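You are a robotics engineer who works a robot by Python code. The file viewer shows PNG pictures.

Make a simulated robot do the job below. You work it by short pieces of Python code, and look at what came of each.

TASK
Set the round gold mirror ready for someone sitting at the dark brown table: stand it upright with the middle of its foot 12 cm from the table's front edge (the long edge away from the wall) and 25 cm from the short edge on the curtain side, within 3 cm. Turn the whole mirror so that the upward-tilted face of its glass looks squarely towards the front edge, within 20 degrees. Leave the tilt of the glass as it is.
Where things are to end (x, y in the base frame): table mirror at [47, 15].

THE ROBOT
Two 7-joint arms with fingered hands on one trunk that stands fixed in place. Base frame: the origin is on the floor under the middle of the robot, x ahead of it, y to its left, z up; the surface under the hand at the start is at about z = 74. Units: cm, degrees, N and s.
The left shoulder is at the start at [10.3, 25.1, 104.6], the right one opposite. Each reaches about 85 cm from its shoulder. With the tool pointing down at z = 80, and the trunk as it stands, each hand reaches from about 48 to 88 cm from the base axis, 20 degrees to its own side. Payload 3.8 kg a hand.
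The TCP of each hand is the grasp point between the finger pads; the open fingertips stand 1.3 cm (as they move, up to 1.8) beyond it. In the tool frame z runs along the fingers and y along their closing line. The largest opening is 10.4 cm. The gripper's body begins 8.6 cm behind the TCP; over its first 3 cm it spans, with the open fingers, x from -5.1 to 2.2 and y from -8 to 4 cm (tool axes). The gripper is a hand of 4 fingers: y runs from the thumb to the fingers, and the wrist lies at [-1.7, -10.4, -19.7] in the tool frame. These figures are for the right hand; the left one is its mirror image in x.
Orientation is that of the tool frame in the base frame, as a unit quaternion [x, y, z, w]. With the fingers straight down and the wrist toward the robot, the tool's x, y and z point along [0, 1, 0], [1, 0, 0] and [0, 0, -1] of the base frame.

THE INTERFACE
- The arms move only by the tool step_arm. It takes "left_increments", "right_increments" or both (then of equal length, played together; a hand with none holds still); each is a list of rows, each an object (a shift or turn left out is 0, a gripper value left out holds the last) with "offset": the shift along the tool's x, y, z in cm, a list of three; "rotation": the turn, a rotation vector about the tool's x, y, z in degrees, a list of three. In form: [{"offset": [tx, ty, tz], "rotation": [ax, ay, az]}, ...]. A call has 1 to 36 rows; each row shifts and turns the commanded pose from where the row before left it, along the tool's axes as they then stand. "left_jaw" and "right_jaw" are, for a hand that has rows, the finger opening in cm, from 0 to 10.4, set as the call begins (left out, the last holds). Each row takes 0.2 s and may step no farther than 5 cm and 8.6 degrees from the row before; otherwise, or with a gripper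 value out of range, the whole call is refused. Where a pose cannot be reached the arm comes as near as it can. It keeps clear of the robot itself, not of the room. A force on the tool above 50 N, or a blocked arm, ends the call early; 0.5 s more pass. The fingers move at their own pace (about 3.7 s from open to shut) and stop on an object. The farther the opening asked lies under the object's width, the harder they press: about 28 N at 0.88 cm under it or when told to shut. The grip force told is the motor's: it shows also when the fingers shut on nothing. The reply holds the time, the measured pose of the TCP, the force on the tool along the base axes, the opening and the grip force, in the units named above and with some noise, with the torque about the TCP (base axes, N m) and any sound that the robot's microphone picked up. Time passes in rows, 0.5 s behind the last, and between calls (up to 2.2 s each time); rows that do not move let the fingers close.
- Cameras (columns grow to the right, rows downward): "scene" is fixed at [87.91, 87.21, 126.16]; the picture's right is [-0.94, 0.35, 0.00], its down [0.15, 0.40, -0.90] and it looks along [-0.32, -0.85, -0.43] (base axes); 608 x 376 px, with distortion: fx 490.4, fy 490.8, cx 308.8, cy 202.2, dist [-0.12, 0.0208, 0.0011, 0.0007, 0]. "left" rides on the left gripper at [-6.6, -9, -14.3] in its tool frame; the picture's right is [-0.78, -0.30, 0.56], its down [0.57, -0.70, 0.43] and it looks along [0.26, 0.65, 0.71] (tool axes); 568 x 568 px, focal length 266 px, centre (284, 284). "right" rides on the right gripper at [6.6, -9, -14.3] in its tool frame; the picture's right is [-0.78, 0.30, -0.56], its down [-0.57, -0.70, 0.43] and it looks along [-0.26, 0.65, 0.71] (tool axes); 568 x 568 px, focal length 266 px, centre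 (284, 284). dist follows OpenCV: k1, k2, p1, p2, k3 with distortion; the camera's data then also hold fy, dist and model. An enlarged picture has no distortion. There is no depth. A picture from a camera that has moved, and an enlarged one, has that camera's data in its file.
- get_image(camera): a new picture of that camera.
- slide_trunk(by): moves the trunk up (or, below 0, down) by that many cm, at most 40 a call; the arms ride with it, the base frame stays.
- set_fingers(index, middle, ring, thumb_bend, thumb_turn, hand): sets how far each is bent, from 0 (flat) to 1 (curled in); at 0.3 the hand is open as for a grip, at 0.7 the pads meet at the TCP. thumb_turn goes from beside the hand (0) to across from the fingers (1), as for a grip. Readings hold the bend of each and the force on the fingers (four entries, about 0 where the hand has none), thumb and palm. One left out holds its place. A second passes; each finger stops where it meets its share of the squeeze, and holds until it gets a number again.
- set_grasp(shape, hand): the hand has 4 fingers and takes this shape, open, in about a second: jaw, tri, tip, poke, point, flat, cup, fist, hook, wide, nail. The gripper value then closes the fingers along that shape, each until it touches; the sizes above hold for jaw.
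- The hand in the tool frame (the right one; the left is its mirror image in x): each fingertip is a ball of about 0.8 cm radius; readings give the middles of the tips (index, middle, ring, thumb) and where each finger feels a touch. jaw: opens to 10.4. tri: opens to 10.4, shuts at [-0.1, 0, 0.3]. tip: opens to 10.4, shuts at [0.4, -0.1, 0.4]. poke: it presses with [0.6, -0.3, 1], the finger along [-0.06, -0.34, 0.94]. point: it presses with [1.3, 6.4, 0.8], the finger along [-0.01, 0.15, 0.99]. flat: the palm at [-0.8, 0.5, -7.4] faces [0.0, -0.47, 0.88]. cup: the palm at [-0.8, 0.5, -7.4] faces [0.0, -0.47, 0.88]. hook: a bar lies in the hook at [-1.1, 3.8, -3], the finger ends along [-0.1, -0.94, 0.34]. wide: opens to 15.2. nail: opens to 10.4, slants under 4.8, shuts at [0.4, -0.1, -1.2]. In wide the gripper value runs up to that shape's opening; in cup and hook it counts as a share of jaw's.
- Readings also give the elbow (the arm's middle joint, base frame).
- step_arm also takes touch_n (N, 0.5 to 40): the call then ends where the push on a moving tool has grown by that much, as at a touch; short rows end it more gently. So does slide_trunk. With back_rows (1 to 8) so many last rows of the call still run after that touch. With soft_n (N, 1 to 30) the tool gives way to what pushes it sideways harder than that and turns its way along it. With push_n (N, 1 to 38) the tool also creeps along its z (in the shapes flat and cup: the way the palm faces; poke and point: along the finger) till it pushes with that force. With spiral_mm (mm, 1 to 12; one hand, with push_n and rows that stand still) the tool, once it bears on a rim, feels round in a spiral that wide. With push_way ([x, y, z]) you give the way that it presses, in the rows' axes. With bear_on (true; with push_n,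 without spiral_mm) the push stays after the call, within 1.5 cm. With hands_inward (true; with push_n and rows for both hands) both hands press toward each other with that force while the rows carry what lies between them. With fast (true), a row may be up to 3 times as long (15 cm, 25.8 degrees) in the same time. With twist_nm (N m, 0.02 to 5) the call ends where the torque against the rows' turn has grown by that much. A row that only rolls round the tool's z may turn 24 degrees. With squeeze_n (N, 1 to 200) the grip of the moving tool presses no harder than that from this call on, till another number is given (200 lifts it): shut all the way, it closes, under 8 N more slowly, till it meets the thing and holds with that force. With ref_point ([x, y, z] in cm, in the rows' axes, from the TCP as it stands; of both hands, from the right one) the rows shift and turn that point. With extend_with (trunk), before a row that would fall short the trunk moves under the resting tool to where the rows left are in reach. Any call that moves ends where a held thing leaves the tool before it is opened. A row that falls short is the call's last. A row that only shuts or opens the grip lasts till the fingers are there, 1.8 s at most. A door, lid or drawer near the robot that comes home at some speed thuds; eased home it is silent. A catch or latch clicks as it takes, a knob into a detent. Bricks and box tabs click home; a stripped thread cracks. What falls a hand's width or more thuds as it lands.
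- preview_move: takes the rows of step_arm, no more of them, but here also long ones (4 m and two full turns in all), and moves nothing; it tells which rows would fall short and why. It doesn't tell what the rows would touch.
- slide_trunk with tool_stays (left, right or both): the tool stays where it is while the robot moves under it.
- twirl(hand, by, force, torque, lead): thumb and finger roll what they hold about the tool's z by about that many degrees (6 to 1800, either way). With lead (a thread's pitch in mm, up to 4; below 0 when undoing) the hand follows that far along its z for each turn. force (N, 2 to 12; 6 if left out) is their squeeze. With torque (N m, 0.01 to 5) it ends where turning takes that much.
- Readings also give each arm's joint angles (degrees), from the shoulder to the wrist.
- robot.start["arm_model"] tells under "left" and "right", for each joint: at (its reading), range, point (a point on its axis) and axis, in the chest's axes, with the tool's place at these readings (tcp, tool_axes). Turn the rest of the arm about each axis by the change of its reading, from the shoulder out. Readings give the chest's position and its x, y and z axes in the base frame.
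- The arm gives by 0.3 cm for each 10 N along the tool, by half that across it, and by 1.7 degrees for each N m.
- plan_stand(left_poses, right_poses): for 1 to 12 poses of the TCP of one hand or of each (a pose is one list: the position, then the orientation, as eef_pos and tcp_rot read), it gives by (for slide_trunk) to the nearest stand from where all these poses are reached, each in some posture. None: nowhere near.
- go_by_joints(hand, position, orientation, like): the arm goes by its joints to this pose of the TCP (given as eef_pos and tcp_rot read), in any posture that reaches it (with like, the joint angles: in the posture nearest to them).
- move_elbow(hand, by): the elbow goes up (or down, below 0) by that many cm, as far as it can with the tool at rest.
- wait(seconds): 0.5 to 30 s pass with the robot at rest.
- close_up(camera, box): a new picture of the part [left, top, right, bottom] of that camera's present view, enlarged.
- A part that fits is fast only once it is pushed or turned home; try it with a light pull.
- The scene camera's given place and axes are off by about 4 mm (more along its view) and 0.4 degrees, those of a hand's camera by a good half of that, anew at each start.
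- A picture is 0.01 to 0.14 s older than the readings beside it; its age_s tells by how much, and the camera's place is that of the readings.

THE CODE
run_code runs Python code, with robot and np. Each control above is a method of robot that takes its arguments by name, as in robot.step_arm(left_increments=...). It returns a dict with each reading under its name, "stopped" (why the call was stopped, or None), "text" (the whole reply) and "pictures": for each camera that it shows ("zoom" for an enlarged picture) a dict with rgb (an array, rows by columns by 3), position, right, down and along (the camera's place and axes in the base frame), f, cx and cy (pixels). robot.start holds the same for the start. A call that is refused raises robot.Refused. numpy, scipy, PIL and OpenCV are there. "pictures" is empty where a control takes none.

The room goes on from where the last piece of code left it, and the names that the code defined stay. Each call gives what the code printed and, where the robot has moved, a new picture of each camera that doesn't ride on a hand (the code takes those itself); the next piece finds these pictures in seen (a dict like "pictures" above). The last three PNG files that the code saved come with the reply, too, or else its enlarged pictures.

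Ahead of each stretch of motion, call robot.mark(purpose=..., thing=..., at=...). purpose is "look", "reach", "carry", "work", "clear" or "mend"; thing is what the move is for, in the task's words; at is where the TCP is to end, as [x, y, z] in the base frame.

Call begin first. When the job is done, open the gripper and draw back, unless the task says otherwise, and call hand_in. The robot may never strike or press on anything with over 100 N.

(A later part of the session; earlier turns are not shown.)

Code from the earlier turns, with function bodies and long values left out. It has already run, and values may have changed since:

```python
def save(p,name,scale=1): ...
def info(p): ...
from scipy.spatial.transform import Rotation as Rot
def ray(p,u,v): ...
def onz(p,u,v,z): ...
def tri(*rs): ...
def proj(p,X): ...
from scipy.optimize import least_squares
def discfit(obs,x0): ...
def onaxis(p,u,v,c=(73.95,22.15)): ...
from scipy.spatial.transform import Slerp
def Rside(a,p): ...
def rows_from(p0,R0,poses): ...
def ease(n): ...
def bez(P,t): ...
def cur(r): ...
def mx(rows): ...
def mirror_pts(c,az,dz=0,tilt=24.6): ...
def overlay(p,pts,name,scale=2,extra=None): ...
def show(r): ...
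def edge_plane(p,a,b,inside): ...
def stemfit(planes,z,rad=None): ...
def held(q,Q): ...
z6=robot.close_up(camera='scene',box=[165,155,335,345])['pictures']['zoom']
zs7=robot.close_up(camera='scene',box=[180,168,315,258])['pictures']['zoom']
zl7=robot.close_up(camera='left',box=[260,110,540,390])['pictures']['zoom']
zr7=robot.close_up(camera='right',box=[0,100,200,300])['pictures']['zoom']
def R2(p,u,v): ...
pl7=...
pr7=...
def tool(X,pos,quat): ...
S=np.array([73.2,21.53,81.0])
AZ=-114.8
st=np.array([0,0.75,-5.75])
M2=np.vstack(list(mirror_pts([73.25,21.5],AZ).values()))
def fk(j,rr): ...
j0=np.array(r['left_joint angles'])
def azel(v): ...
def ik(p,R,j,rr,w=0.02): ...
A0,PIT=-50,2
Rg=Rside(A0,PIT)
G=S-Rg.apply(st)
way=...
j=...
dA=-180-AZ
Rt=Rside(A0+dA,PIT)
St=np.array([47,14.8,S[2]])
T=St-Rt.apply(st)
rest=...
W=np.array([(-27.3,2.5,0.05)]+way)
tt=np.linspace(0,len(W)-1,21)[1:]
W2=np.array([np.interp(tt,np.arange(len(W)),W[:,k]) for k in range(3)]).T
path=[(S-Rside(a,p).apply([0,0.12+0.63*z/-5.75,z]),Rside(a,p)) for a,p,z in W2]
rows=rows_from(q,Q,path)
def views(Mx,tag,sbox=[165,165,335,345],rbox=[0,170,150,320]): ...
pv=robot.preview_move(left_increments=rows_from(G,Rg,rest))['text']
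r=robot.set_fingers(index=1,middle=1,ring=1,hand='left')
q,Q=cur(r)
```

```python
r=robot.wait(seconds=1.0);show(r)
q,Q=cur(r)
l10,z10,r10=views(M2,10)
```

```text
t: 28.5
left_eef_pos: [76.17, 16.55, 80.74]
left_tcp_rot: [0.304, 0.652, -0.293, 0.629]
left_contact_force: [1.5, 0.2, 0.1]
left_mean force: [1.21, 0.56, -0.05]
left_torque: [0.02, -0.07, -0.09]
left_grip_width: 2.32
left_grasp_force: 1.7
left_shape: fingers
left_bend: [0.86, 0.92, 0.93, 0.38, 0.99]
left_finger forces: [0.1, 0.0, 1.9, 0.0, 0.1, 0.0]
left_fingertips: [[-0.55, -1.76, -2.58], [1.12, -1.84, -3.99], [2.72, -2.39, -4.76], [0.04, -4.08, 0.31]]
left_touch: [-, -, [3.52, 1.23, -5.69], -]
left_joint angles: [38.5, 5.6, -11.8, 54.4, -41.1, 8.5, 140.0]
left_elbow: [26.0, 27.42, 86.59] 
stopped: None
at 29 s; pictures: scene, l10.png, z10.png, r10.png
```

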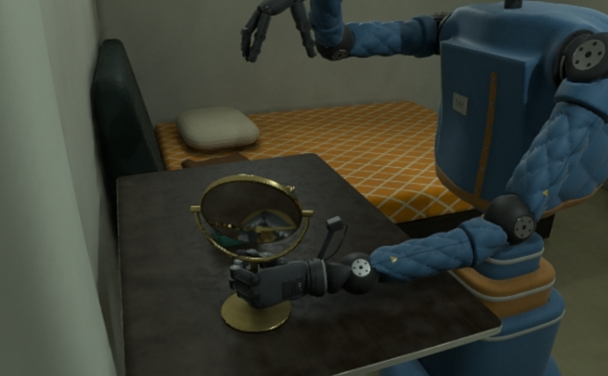

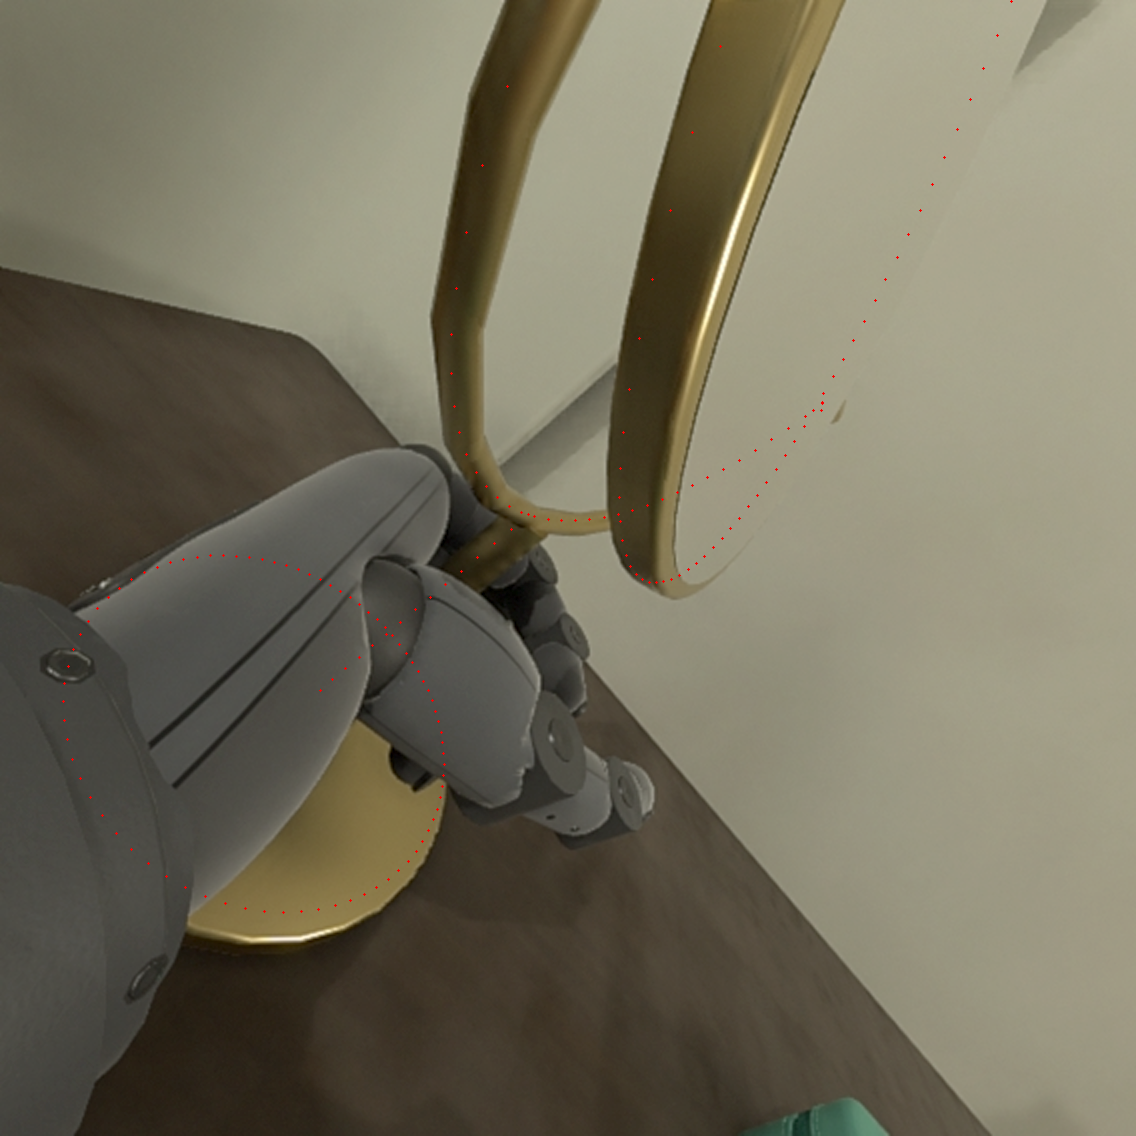

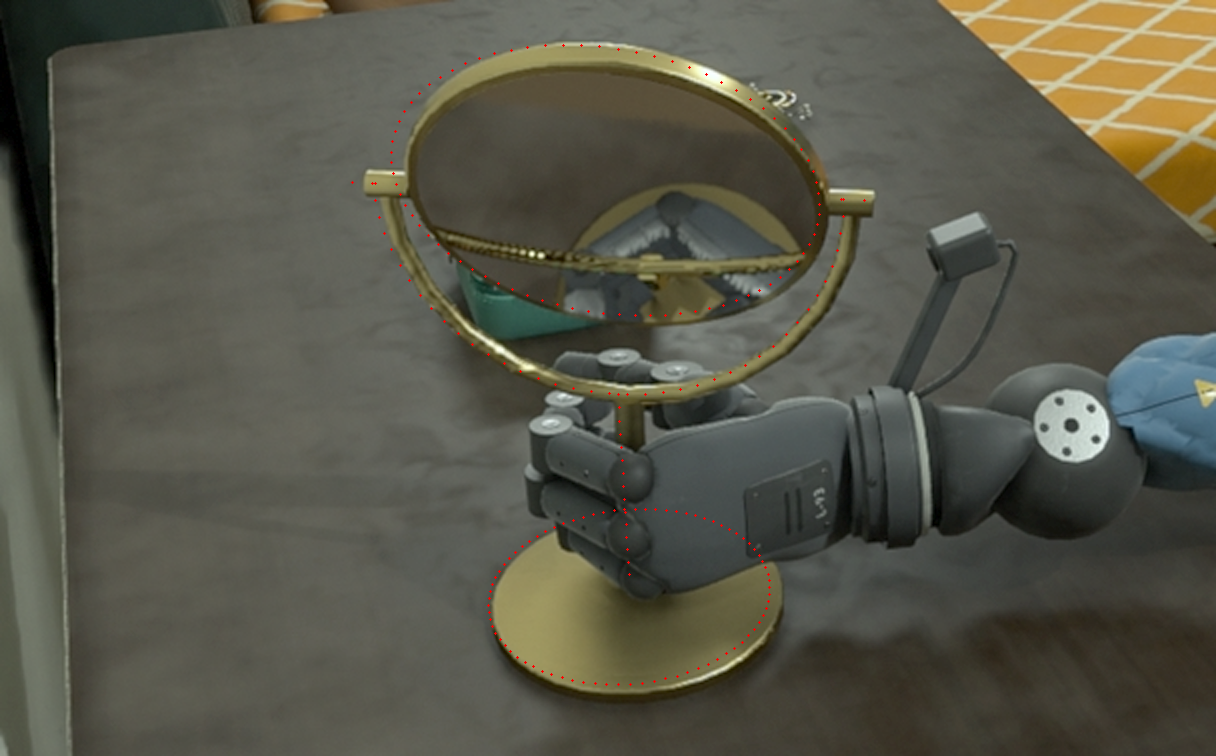

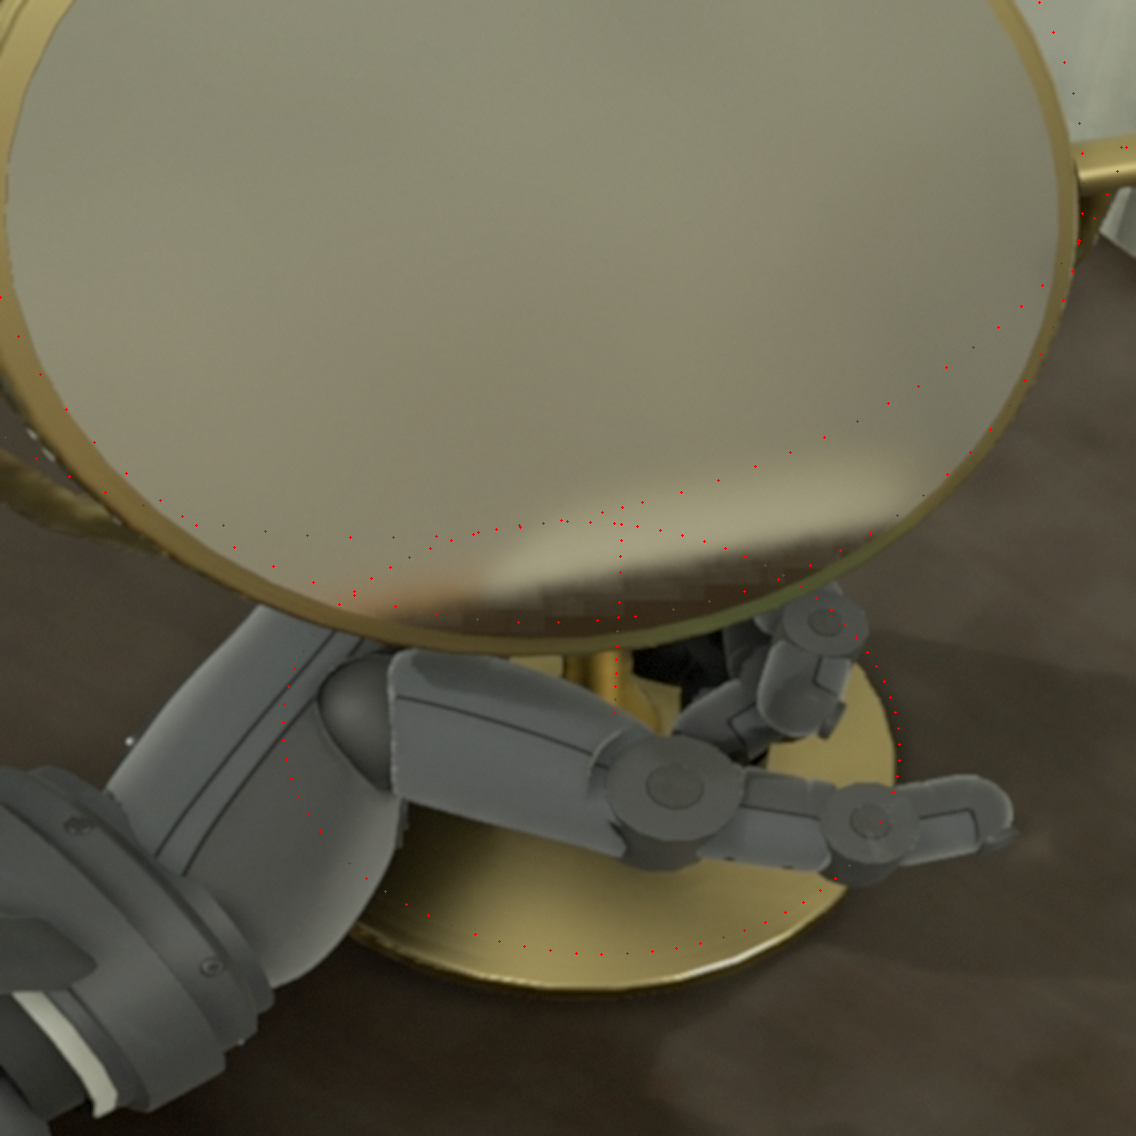

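```python
r=robot.wait(seconds=1.5);show(r)
q,Q=cur(r)
l10,z10,r10=views(M2,10)
```

```text
t: 30.1
left_eef_pos: [76.17, 16.54, 80.74]
left_tcp_rot: [0.304, 0.652, -0.293, 0.629]
left_contact_force: [1.9, 0.3, -0.5]
left_mean force: [1.91, 0.25, 0.06]
left_torque: [0.05, -0.03, -0.11]
left_grip_width: 4.3
left_grasp_force: 1.3
left_shape: fingers
left_bend: [0.94, 1.0, 0.95, 0.4, 0.99]
left_finger forces: [0.0, 0.2, 1.9, 0.0, 0.1, 0.0]
left_fingertips: [[-0.75, -1.24, -4.65], [1.13, -0.7, -5.61], [2.78, -2.4, -5.33], [0.04, -4.08, 0.31]]
left_touch: [-, -, [3.38, 1.24, -5.81], -]
left_joint angles: [38.5, 5.5, -11.8, 54.4, -41.1, 8.5, 140.0]
left_elbow: [26.0, 27.42, 86.59] 
stopped: None
at 30 s; pictures: scene, l10.png, z10.png, r10.png
```

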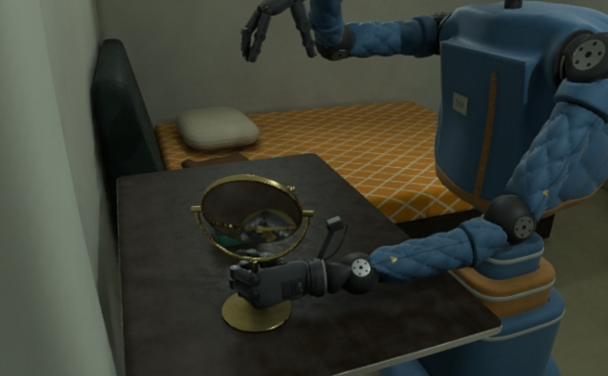

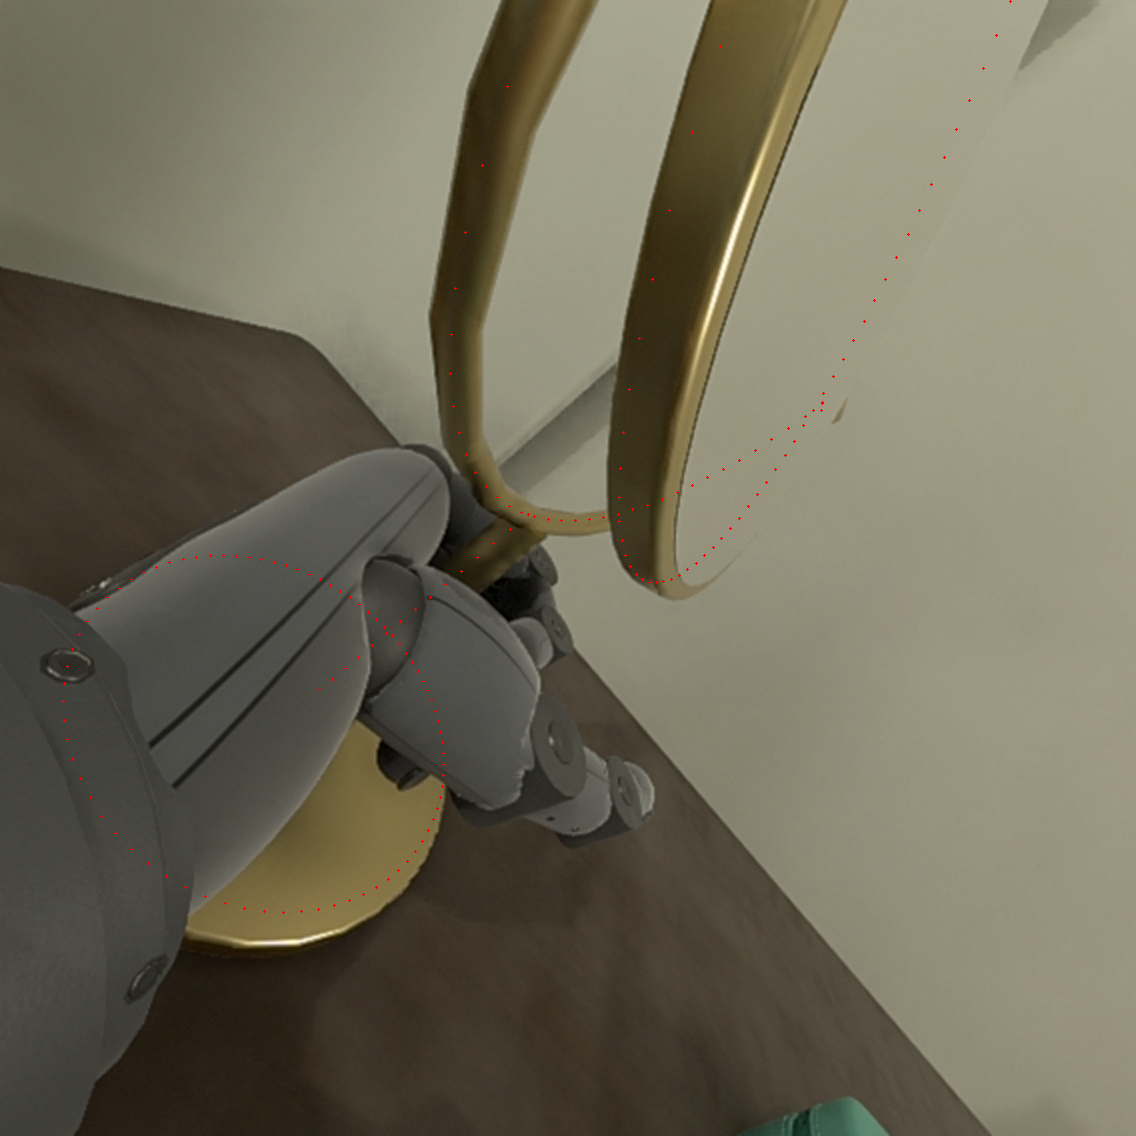

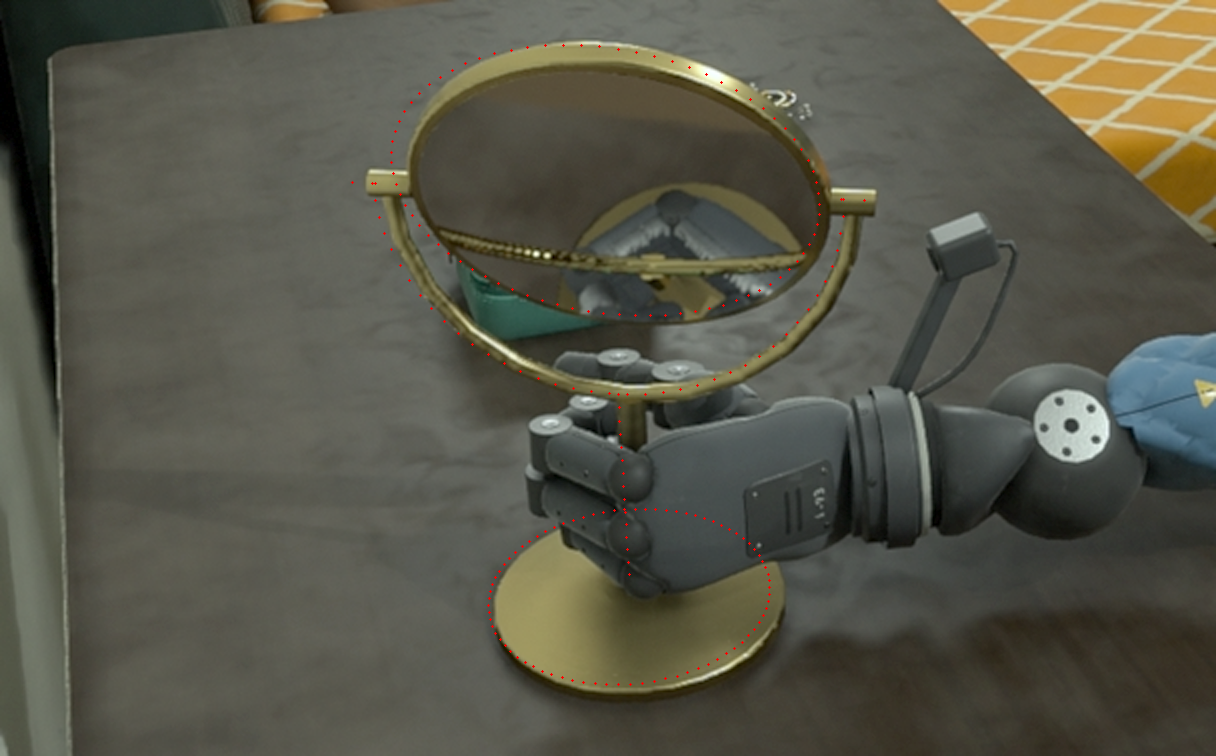

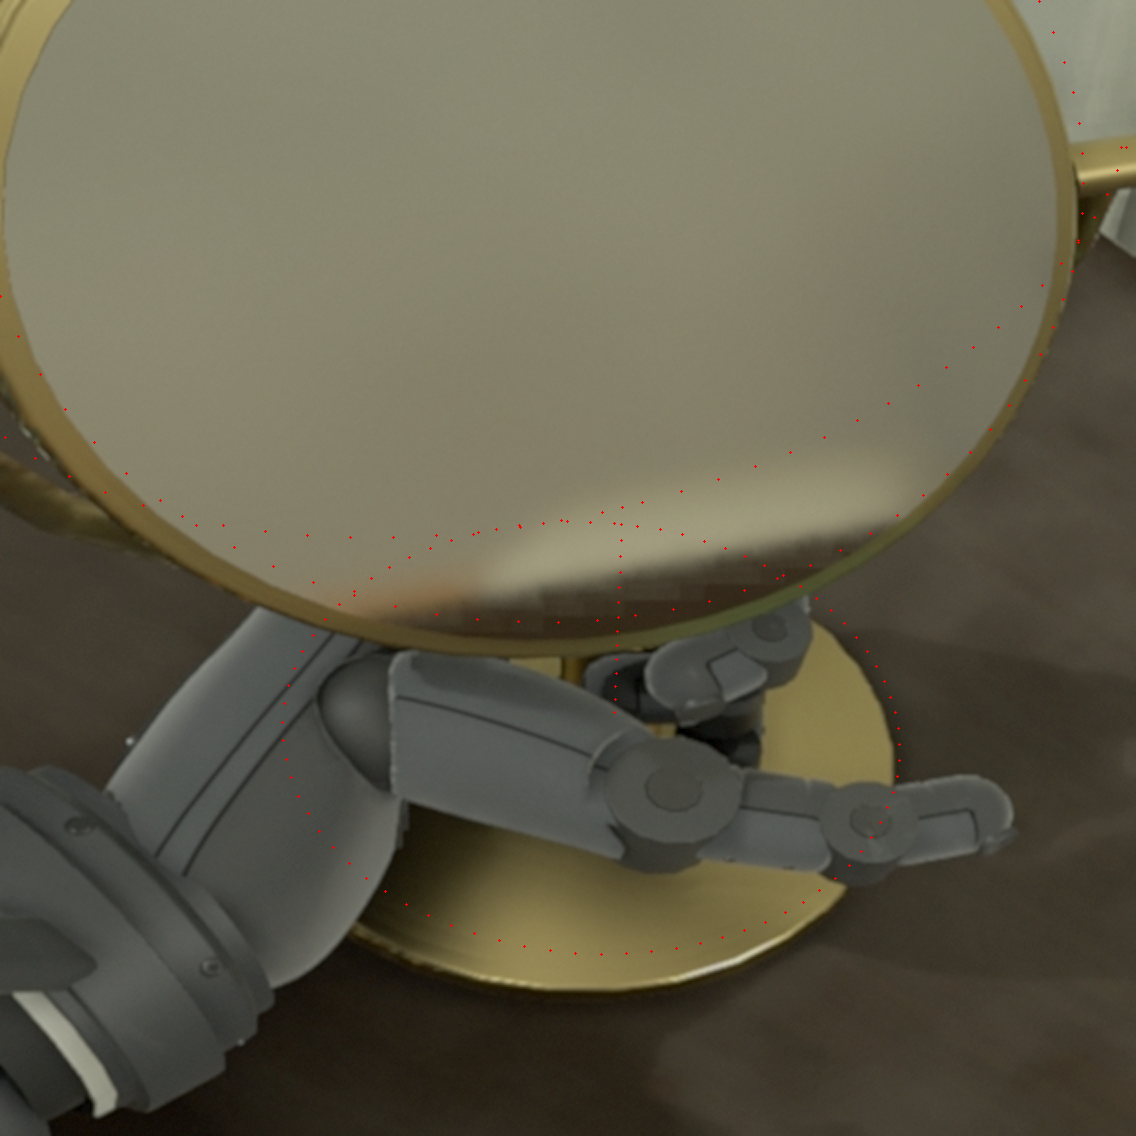

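```python
r=robot.wait(seconds=1.2);show(r)
q,Q=cur(r)
l10,z10,r10=views(M2,10)
lz=robot.close_up(camera='left',box=[180,200,320,340])['pictures']['zoom'];overlay(lz,M2,'lz.png',extra=q+Q.apply(r['left_fingertips']))
```

```text
t: 31.3
left_eef_pos: [76.17, 16.51, 80.74]
left_tcp_rot: [0.304, 0.652, -0.293, 0.629]
left_contact_force: [1.6, 0.2, -0.3]
left_mean force: [1.99, 0.09, 0.33]
left_torque: [0.05, -0.09, -0.09]
left_grip_width: 5.48
left_grasp_force: 2.4
left_shape: fingers
left_bend: [1.0, 1.0, 0.95, 0.37, 0.99]
left_finger forces: [1.5, 0.1, 2.3, 0.0, 0.1, 0.1]
left_fingertips: [[-0.81, -0.62, -5.68], [1.13, -0.7, -5.61], [2.78, -2.4, -5.33], [0.04, -4.08, 0.31]]
left_touch: [[-0.82, 0.0, -5.88], -, [3.41, 1.21, -5.86], -]
left_joint angles: [38.5, 5.5, -11.7, 54.4, -41.1, 8.5, 139.9]
left_elbow: [26.26, 27.47, 86.42] 
stopped: None
at 31 s; pictures: scene, z10.png, r10.png, lz.png
```

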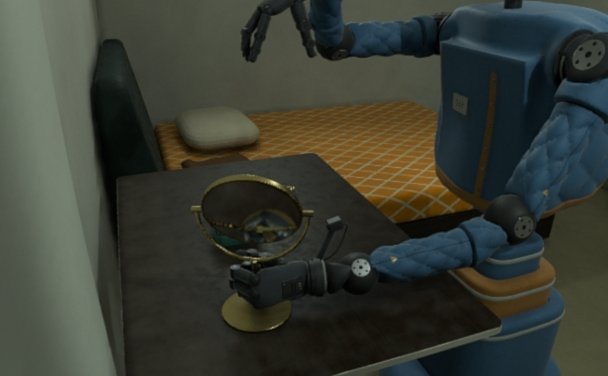

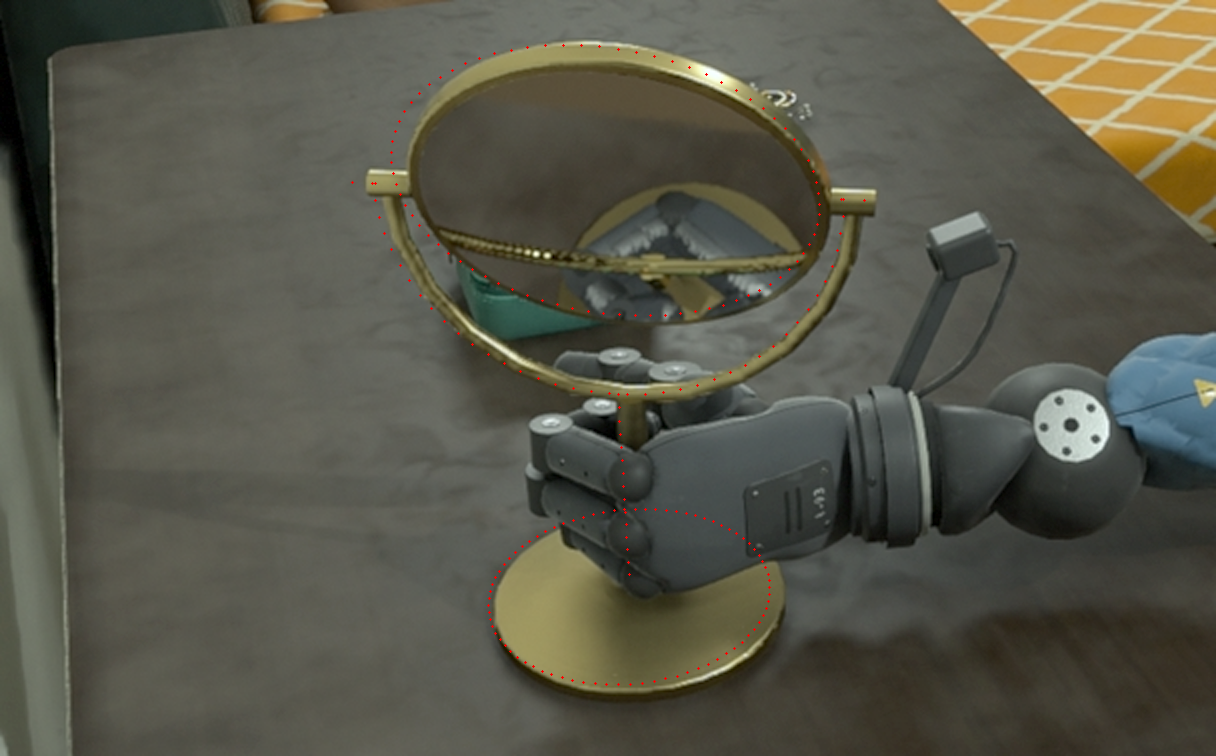

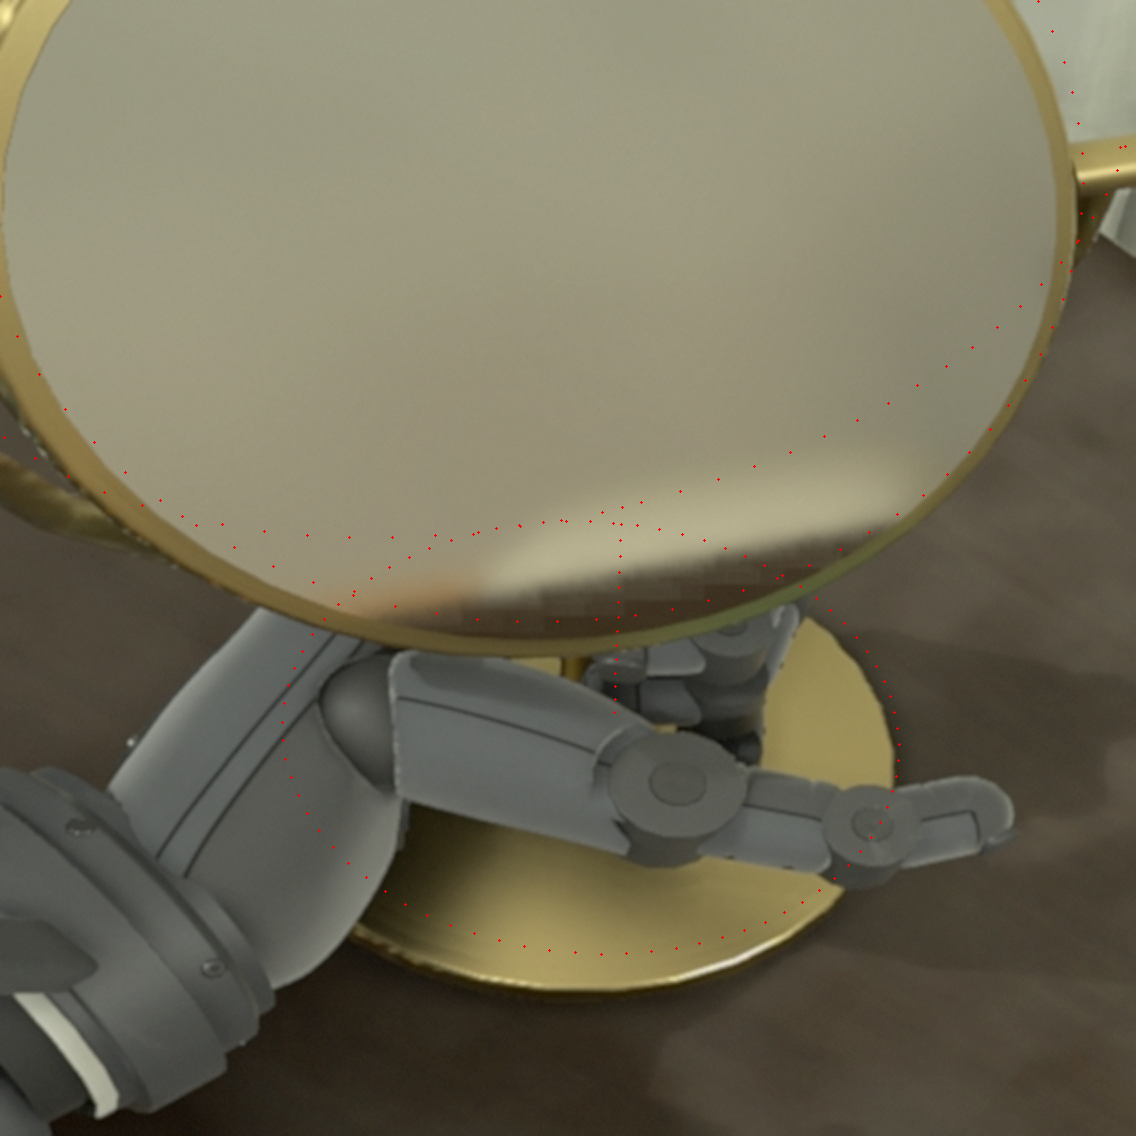

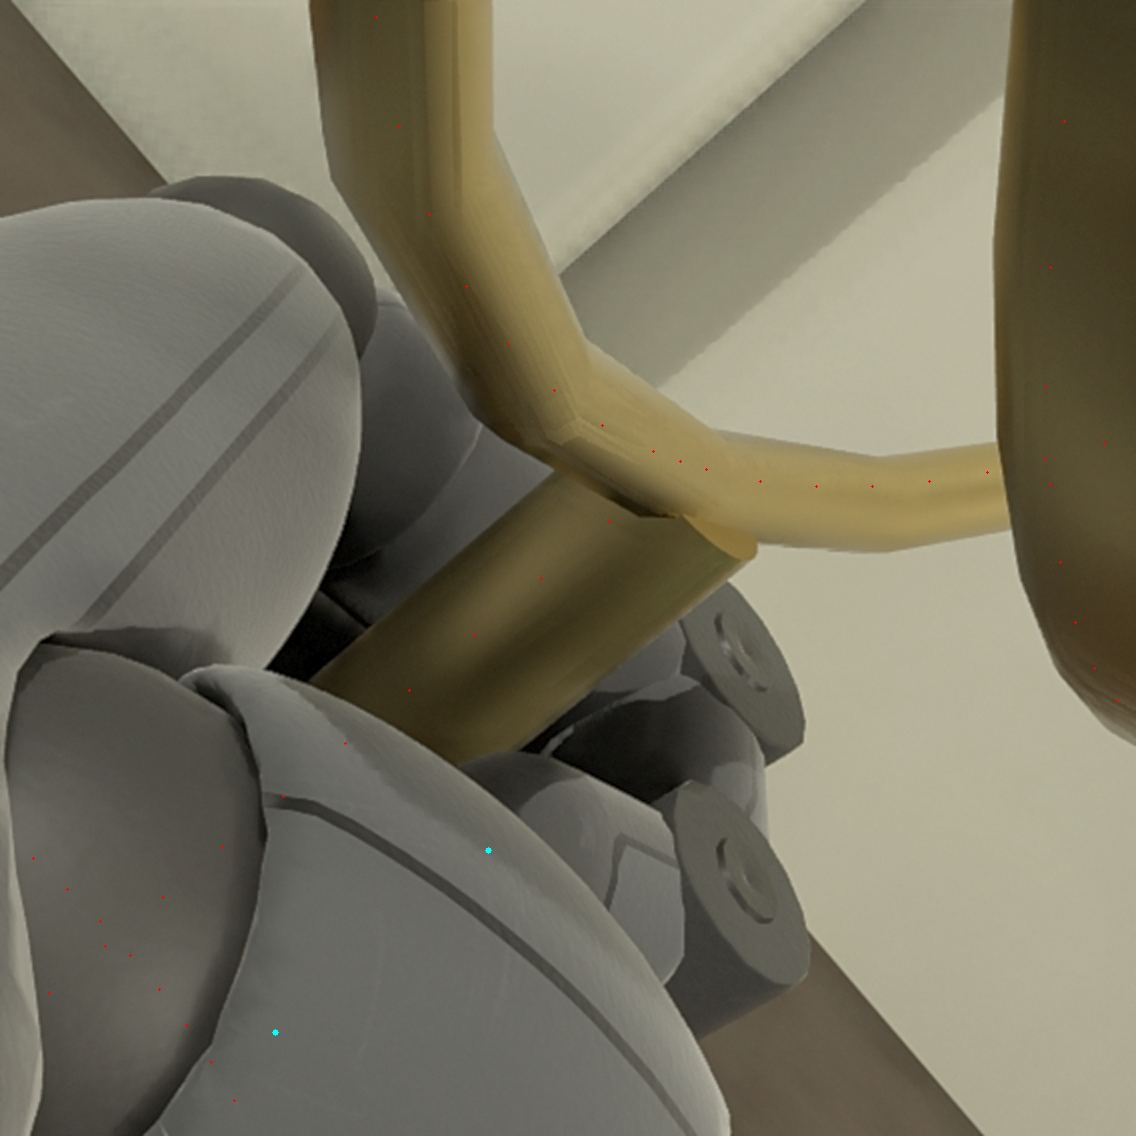

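```python
qg,Qg=q.copy(),Q
st=np.array([0,0.58,-6.07])
Sg=qg+Qg.apply(st);print(Sg)
M2=np.vstack(list(mirror_pts(Sg[:2],AZ+0.3).values()))
T=np.array([47,14.8,Sg[2]])-Rt.apply(st)
robot.mark(purpose='carry',thing='round gold mirror',at=T.round(1).tolist())
r=robot.slide_trunk(by=3,touch_n=20);show(r)
q,Q=cur(r)
def held(q,Q,drop=0): return q+(Q*Qg.inv()).apply(M2-qg-[0,0,drop])
l11,z11,r11=views(held(q,Q,1.0),11,sbox=[165,155,335,345])
```

```text
[72.71290624 21.52814564 80.95912784]
t: 34.0
left_eef_pos: [76.11, 16.7, 83.73]
left_tcp_rot: [0.303, 0.651, -0.293, 0.632]
left_contact_force: [0.0, -0.7, -6.0]
left_torque: [-0.35, -0.21, 0.0]
left_grip_width: 5.48
left_grasp_force: 4.9
left_shape: fingers
left_bend: [0.98, 1.0, 1.0, 0.36, 0.99]
left_finger forces: [5.1, 0.6, 0.7, 0.0, 0.2, 2.5]
left_fingertips: [[-0.76, -0.19, -5.38], [1.13, -0.7, -5.61], [2.86, -2.25, -6.42], [0.04, -4.08, 0.31]]
left_touch: [[-1.61, 2.05, -3.88], [1.08, -0.2, -6.09], [3.26, 0.76, -6.13], -]
left_joint angles: [40.6, 9.2, -21.5, 50.2, 2.6, 8.8, 105.4]
left_elbow: [26.51, 29.32, 90.63] 
stopped: None
at 34 s; pictures: scene, l11.png, z11.png, r11.png
```

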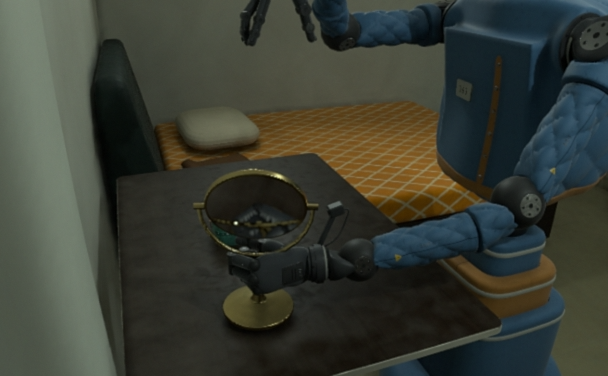

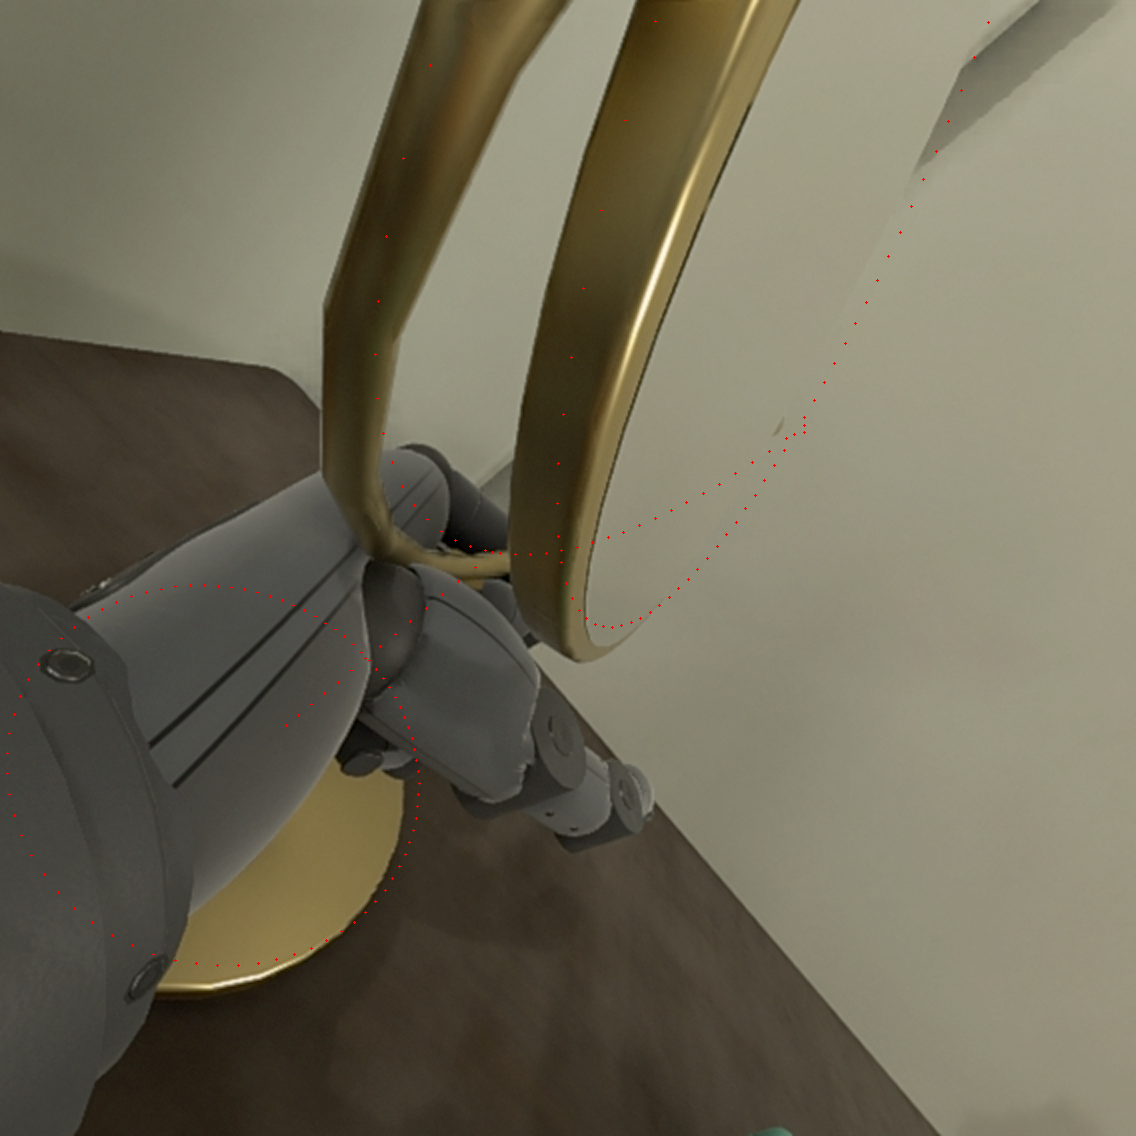

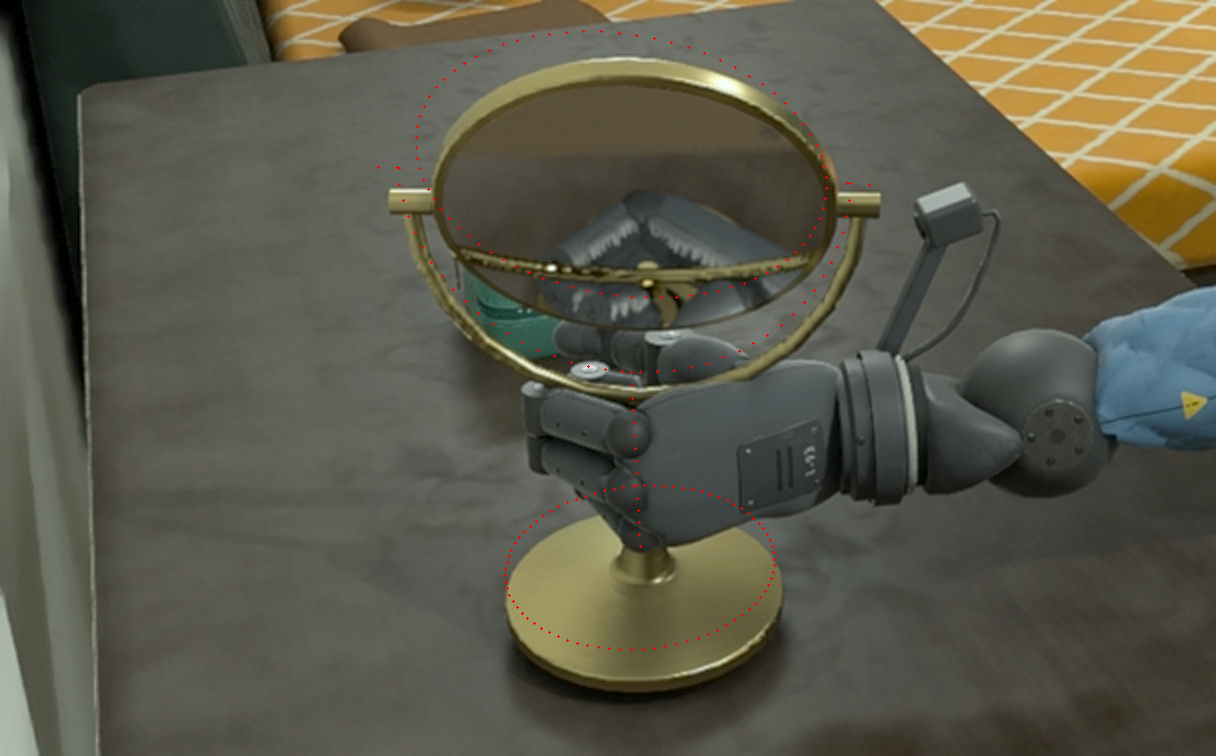

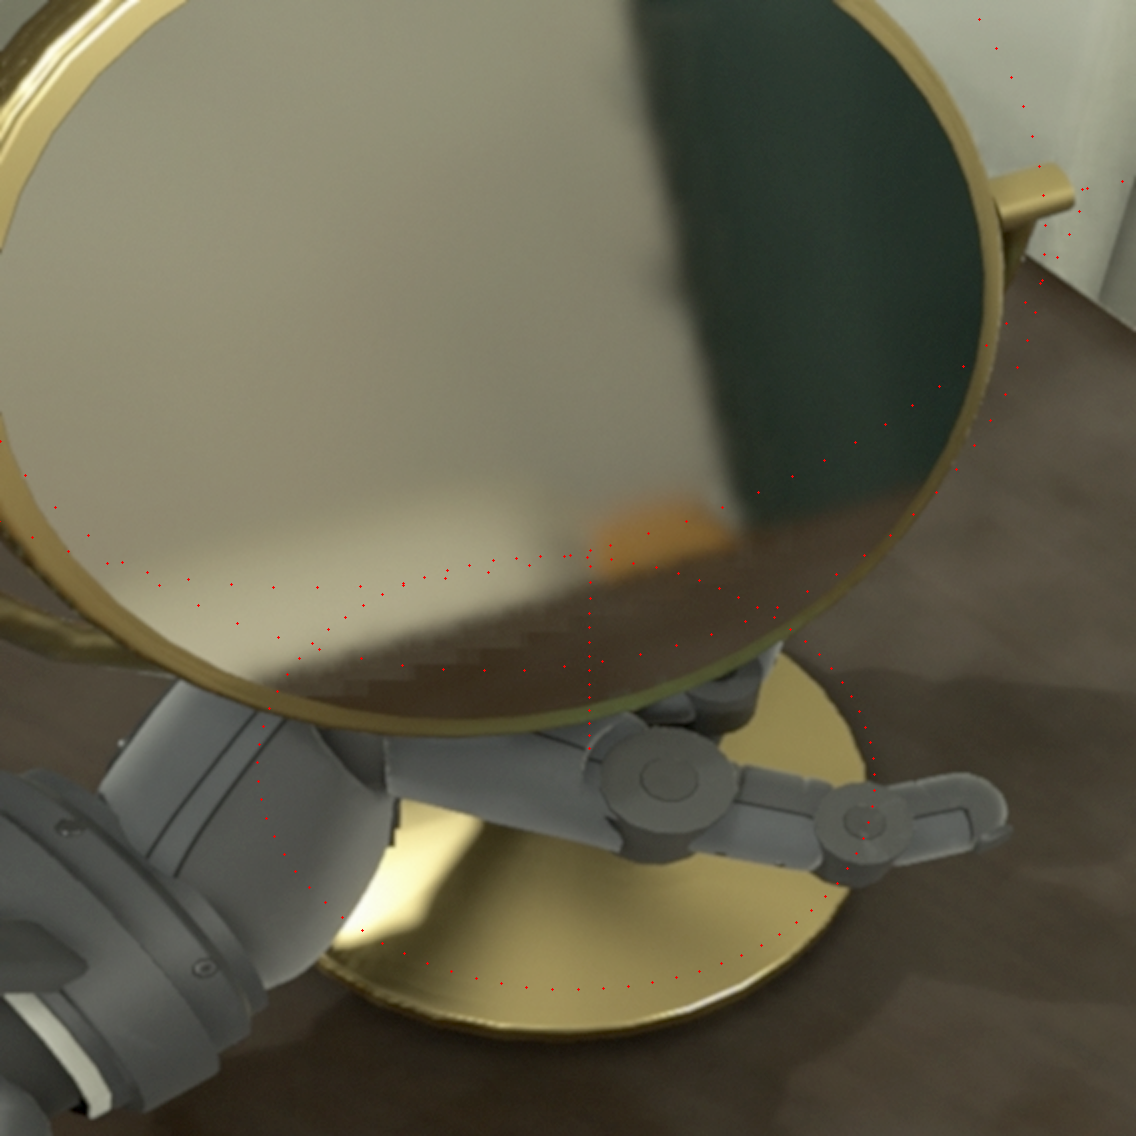

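```python
def mfit(ptobs,rimobs,footobs,x0,tilt=None,rf=5.9):
    # mirror frame: x = facing direction of the upward face, origin at the foot's underside
    loc={'far':np.array([0,9.5,18.75]),'near':np.array([0,-9.5,18.75]),'neck':np.array([0,0,1.5])}
    def res(x):
        t=x[:3];R=Rot.from_rotvec(np.radians([x[3],x[4],0]))*Rot.from_euler('z',x[5],degrees=True);out=[]
        el=np.radians(x[6] if tilt is None else tilt)
        for k,p,uv in ptobs:
            o,d=R2(p,*uv);out+=list(np.cross(t+R.apply(loc[k])-o,d)*2)
        a=np.linspace(0,2*np.pi,1500)[:,None]
        n=np.array([np.cos(el),0,np.sin(el)]);w=np.array([-np.sin(el),0,np.cos(el)])
        rim=t+R.apply(np.array([0,0,18.75])+0.55*n+7.35*(np.cos(a)*[0,1,0]+np.sin(a)*w))
        foot=t+R.apply(np.array([0,0,0.6])+rf*(np.cos(a)*[0,1,0]+np.sin(a)*[1,0,0]))
        for X,obs in((rim,rimobs),(foot,footobs)):
            for p,uvs in obs:
                for uv in uvs:
                    o,d=R2(p,*uv);out.append(np.linalg.norm(np.cross(X-o,d),axis=1).min())
        return out
    s=least_squares(res,x0,diff_step=1e-4,x_scale=[1,1,1,3,3,3,3]);return s.x.round(2),np.abs(s.fun).max().round(2)
xf,e=mfit([('far',z11,(391,201)),('near',z11,(879,204)),('far',r11,(1065,184)),('far',l11,(772,424)),('neck',z11,(645,566))],
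 [(r11,[(185,0),(60,140),(2,250),(15,455),(110,600),(280,695),(470,718),(650,688),(830,585),(950,430),(985,270),(940,110),(836,0)]),(l11,[(800,0),(730,160),(660,330),(605,490),(586,600),(600,645)])],
 [(r11,[(320,958),(420,1012),(560,1032),(700,1007),(810,935),(864,770),(825,695)]),(z11,[(506,595),(530,642),(590,674),(650,681),(720,667),(770,628),(782,592),(560,528)])],[72.3,21.6,75,1,1,-110,25]);print(xf,e)
print(mfit([('far',zs7,(112,350)),('far',zl7,(761,823)),('far',zr7,(871,504)),('near',zs7,(1137,392)),('near',zl7,(522,231)),('neck',z6,(627,583)),('neck',zr7,(451,933))],[(zl7,pl7*2),(zr7,pr7*2)],[(zr7,[(198,985),(260,1070),(430,1121),(600,1085),(679,970),(640,872)]),(z6,[(489,620),(520,672),(630,701),(735,672),(764,620),(540,546)])],[73,21.6,74,1,1,-114,25]))
```

```text
[ 7.2510e+01  2.1790e+01  7.4810e+01  2.0000e-02 -1.4600e+00 -1.0801e+02
  2.6890e+01] 0.49
(array([ 7.3190e+01,  2.1640e+01,  7.3940e+01,  3.4000e-01, -9.0000e-02,
       -1.1481e+02,  2.5490e+01]), np.float64(0.55))
at 34 s; pictures: none, as the robot has not moved
```

```python
tm=np.array([72.51,21.7,74.87]);Rm=Rot.from_rotvec(np.radians([-0.3,-1.35,0]))*Rot.from_euler('z',-108,degrees=True)
th=Q.inv().apply(tm-q);Rh=Q.inv()*Rm
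def hand_for(t,R): H=R*Rh.inv();return np.array(t)-H.apply(th),H
tT=np.array([47,14.9,74.0]);RT=Rot.from_euler('z',180,degrees=True)
sl=Slerp([0,1],Rot.concatenate([Rm,RT]))
n=26;lin=np.arange(1,n+1)/n
carry=[]
for s,t in zip(lin,ease(n)):
    X=tm+(tT+[0,0,1.0]-tm)*t;X[2]+=1.5*np.sin(np.pi*s)
    carry.append(hand_for(X,sl(t)))
Td=hand_for(tT-[0,0,1.9],RT);print(Td[0],azel(Td[1].apply([0,0,1])),azel(Td[1].apply([0,1,0])),'wrist',Td[0]+Td[1].apply([1.7,-10.4,-19.7]))
rows=rows_from(q,Q,carry);print(mx(rows))
pv=robot.preview_move(left_increments=rows_from(q,Q,carry+[Td]))['text'];print(pv)
assert pv.startswith('every row')
robot.mark(purpose='carry',thing='round gold mirror',at=Td[0].round(1).tolist())
r=robot.step_arm(left_increments=rows);show(r)
q,Q=cur(r)
M0=np.vstack(list(mirror_pts([0,0],0,dz=-74,tilt=25).values()))
def held(q,Q): return q+Q.apply(th+Rh.apply(M0))
l12=robot.get_image(camera='left')['pictures']['left'];r12=robot.get_image(camera='right')['pictures']['right']
z12=robot.close_up(camera='scene',box=[320,140,500,300])['pictures']['zoom']
overlay(l12,held(q,Q),'l12.png');overlay(z12,held(q,Q),'z12.png');overlay(r12,held(q,Q),'r12.png')
```

```text
[43.3774386   9.71958868 80.84642713] [-121.9   -2.8] [-31.8  -0.8] wrist [44.95481196 31.99756211 80.26008807]
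(np.float64(2.049487944888731), np.float64(4.340012657619935))
every row is in reach
left fingertips at the last pose, as now bent (base frame): [[46.2, 14.3, 81.9], [45.9, 14.9, 80.1], [45.1, 16.6, 78.3], [39.9, 11.6, 80.9]]
t: 40.2
left_eef_pos: [43.49, 9.7, 83.73]
left_tcp_rot: [0.632, 0.354, -0.605, 0.33]
left_contact_force: [0.0, 0.3, -5.9]
left_torque: [-0.35, 0.23, -0.02]
left_grip_width: 5.5
left_grasp_force: 5.1
left_shape: fingers
left_bend: [1.0, 1.0, 1.0, 0.39, 0.99]
left_finger forces: [6.0, 0.0, 0.0, 0.1, 1.0, 3.4]
left_fingertips: [[-0.81, -0.45, -5.62], [1.14, -0.67, -5.74], [2.89, -2.32, -6.54], [0.04, -4.08, 0.31]]
left_touch: [[-0.79, -0.25, -6.18], -, -, [-1.52, -1.77, -9.33]]
left_joint angles: [53.5, 47.1, -85.2, 82.7, -2.9, 48.9, 140.7]
left_elbow: [24.18, 46.56, 99.17]
left joints allow a turn about the tool's z of: [70.0, -50.0] 
stopped: None
at 40 s; pictures: scene, l12.png, z12.png, r12.png
```

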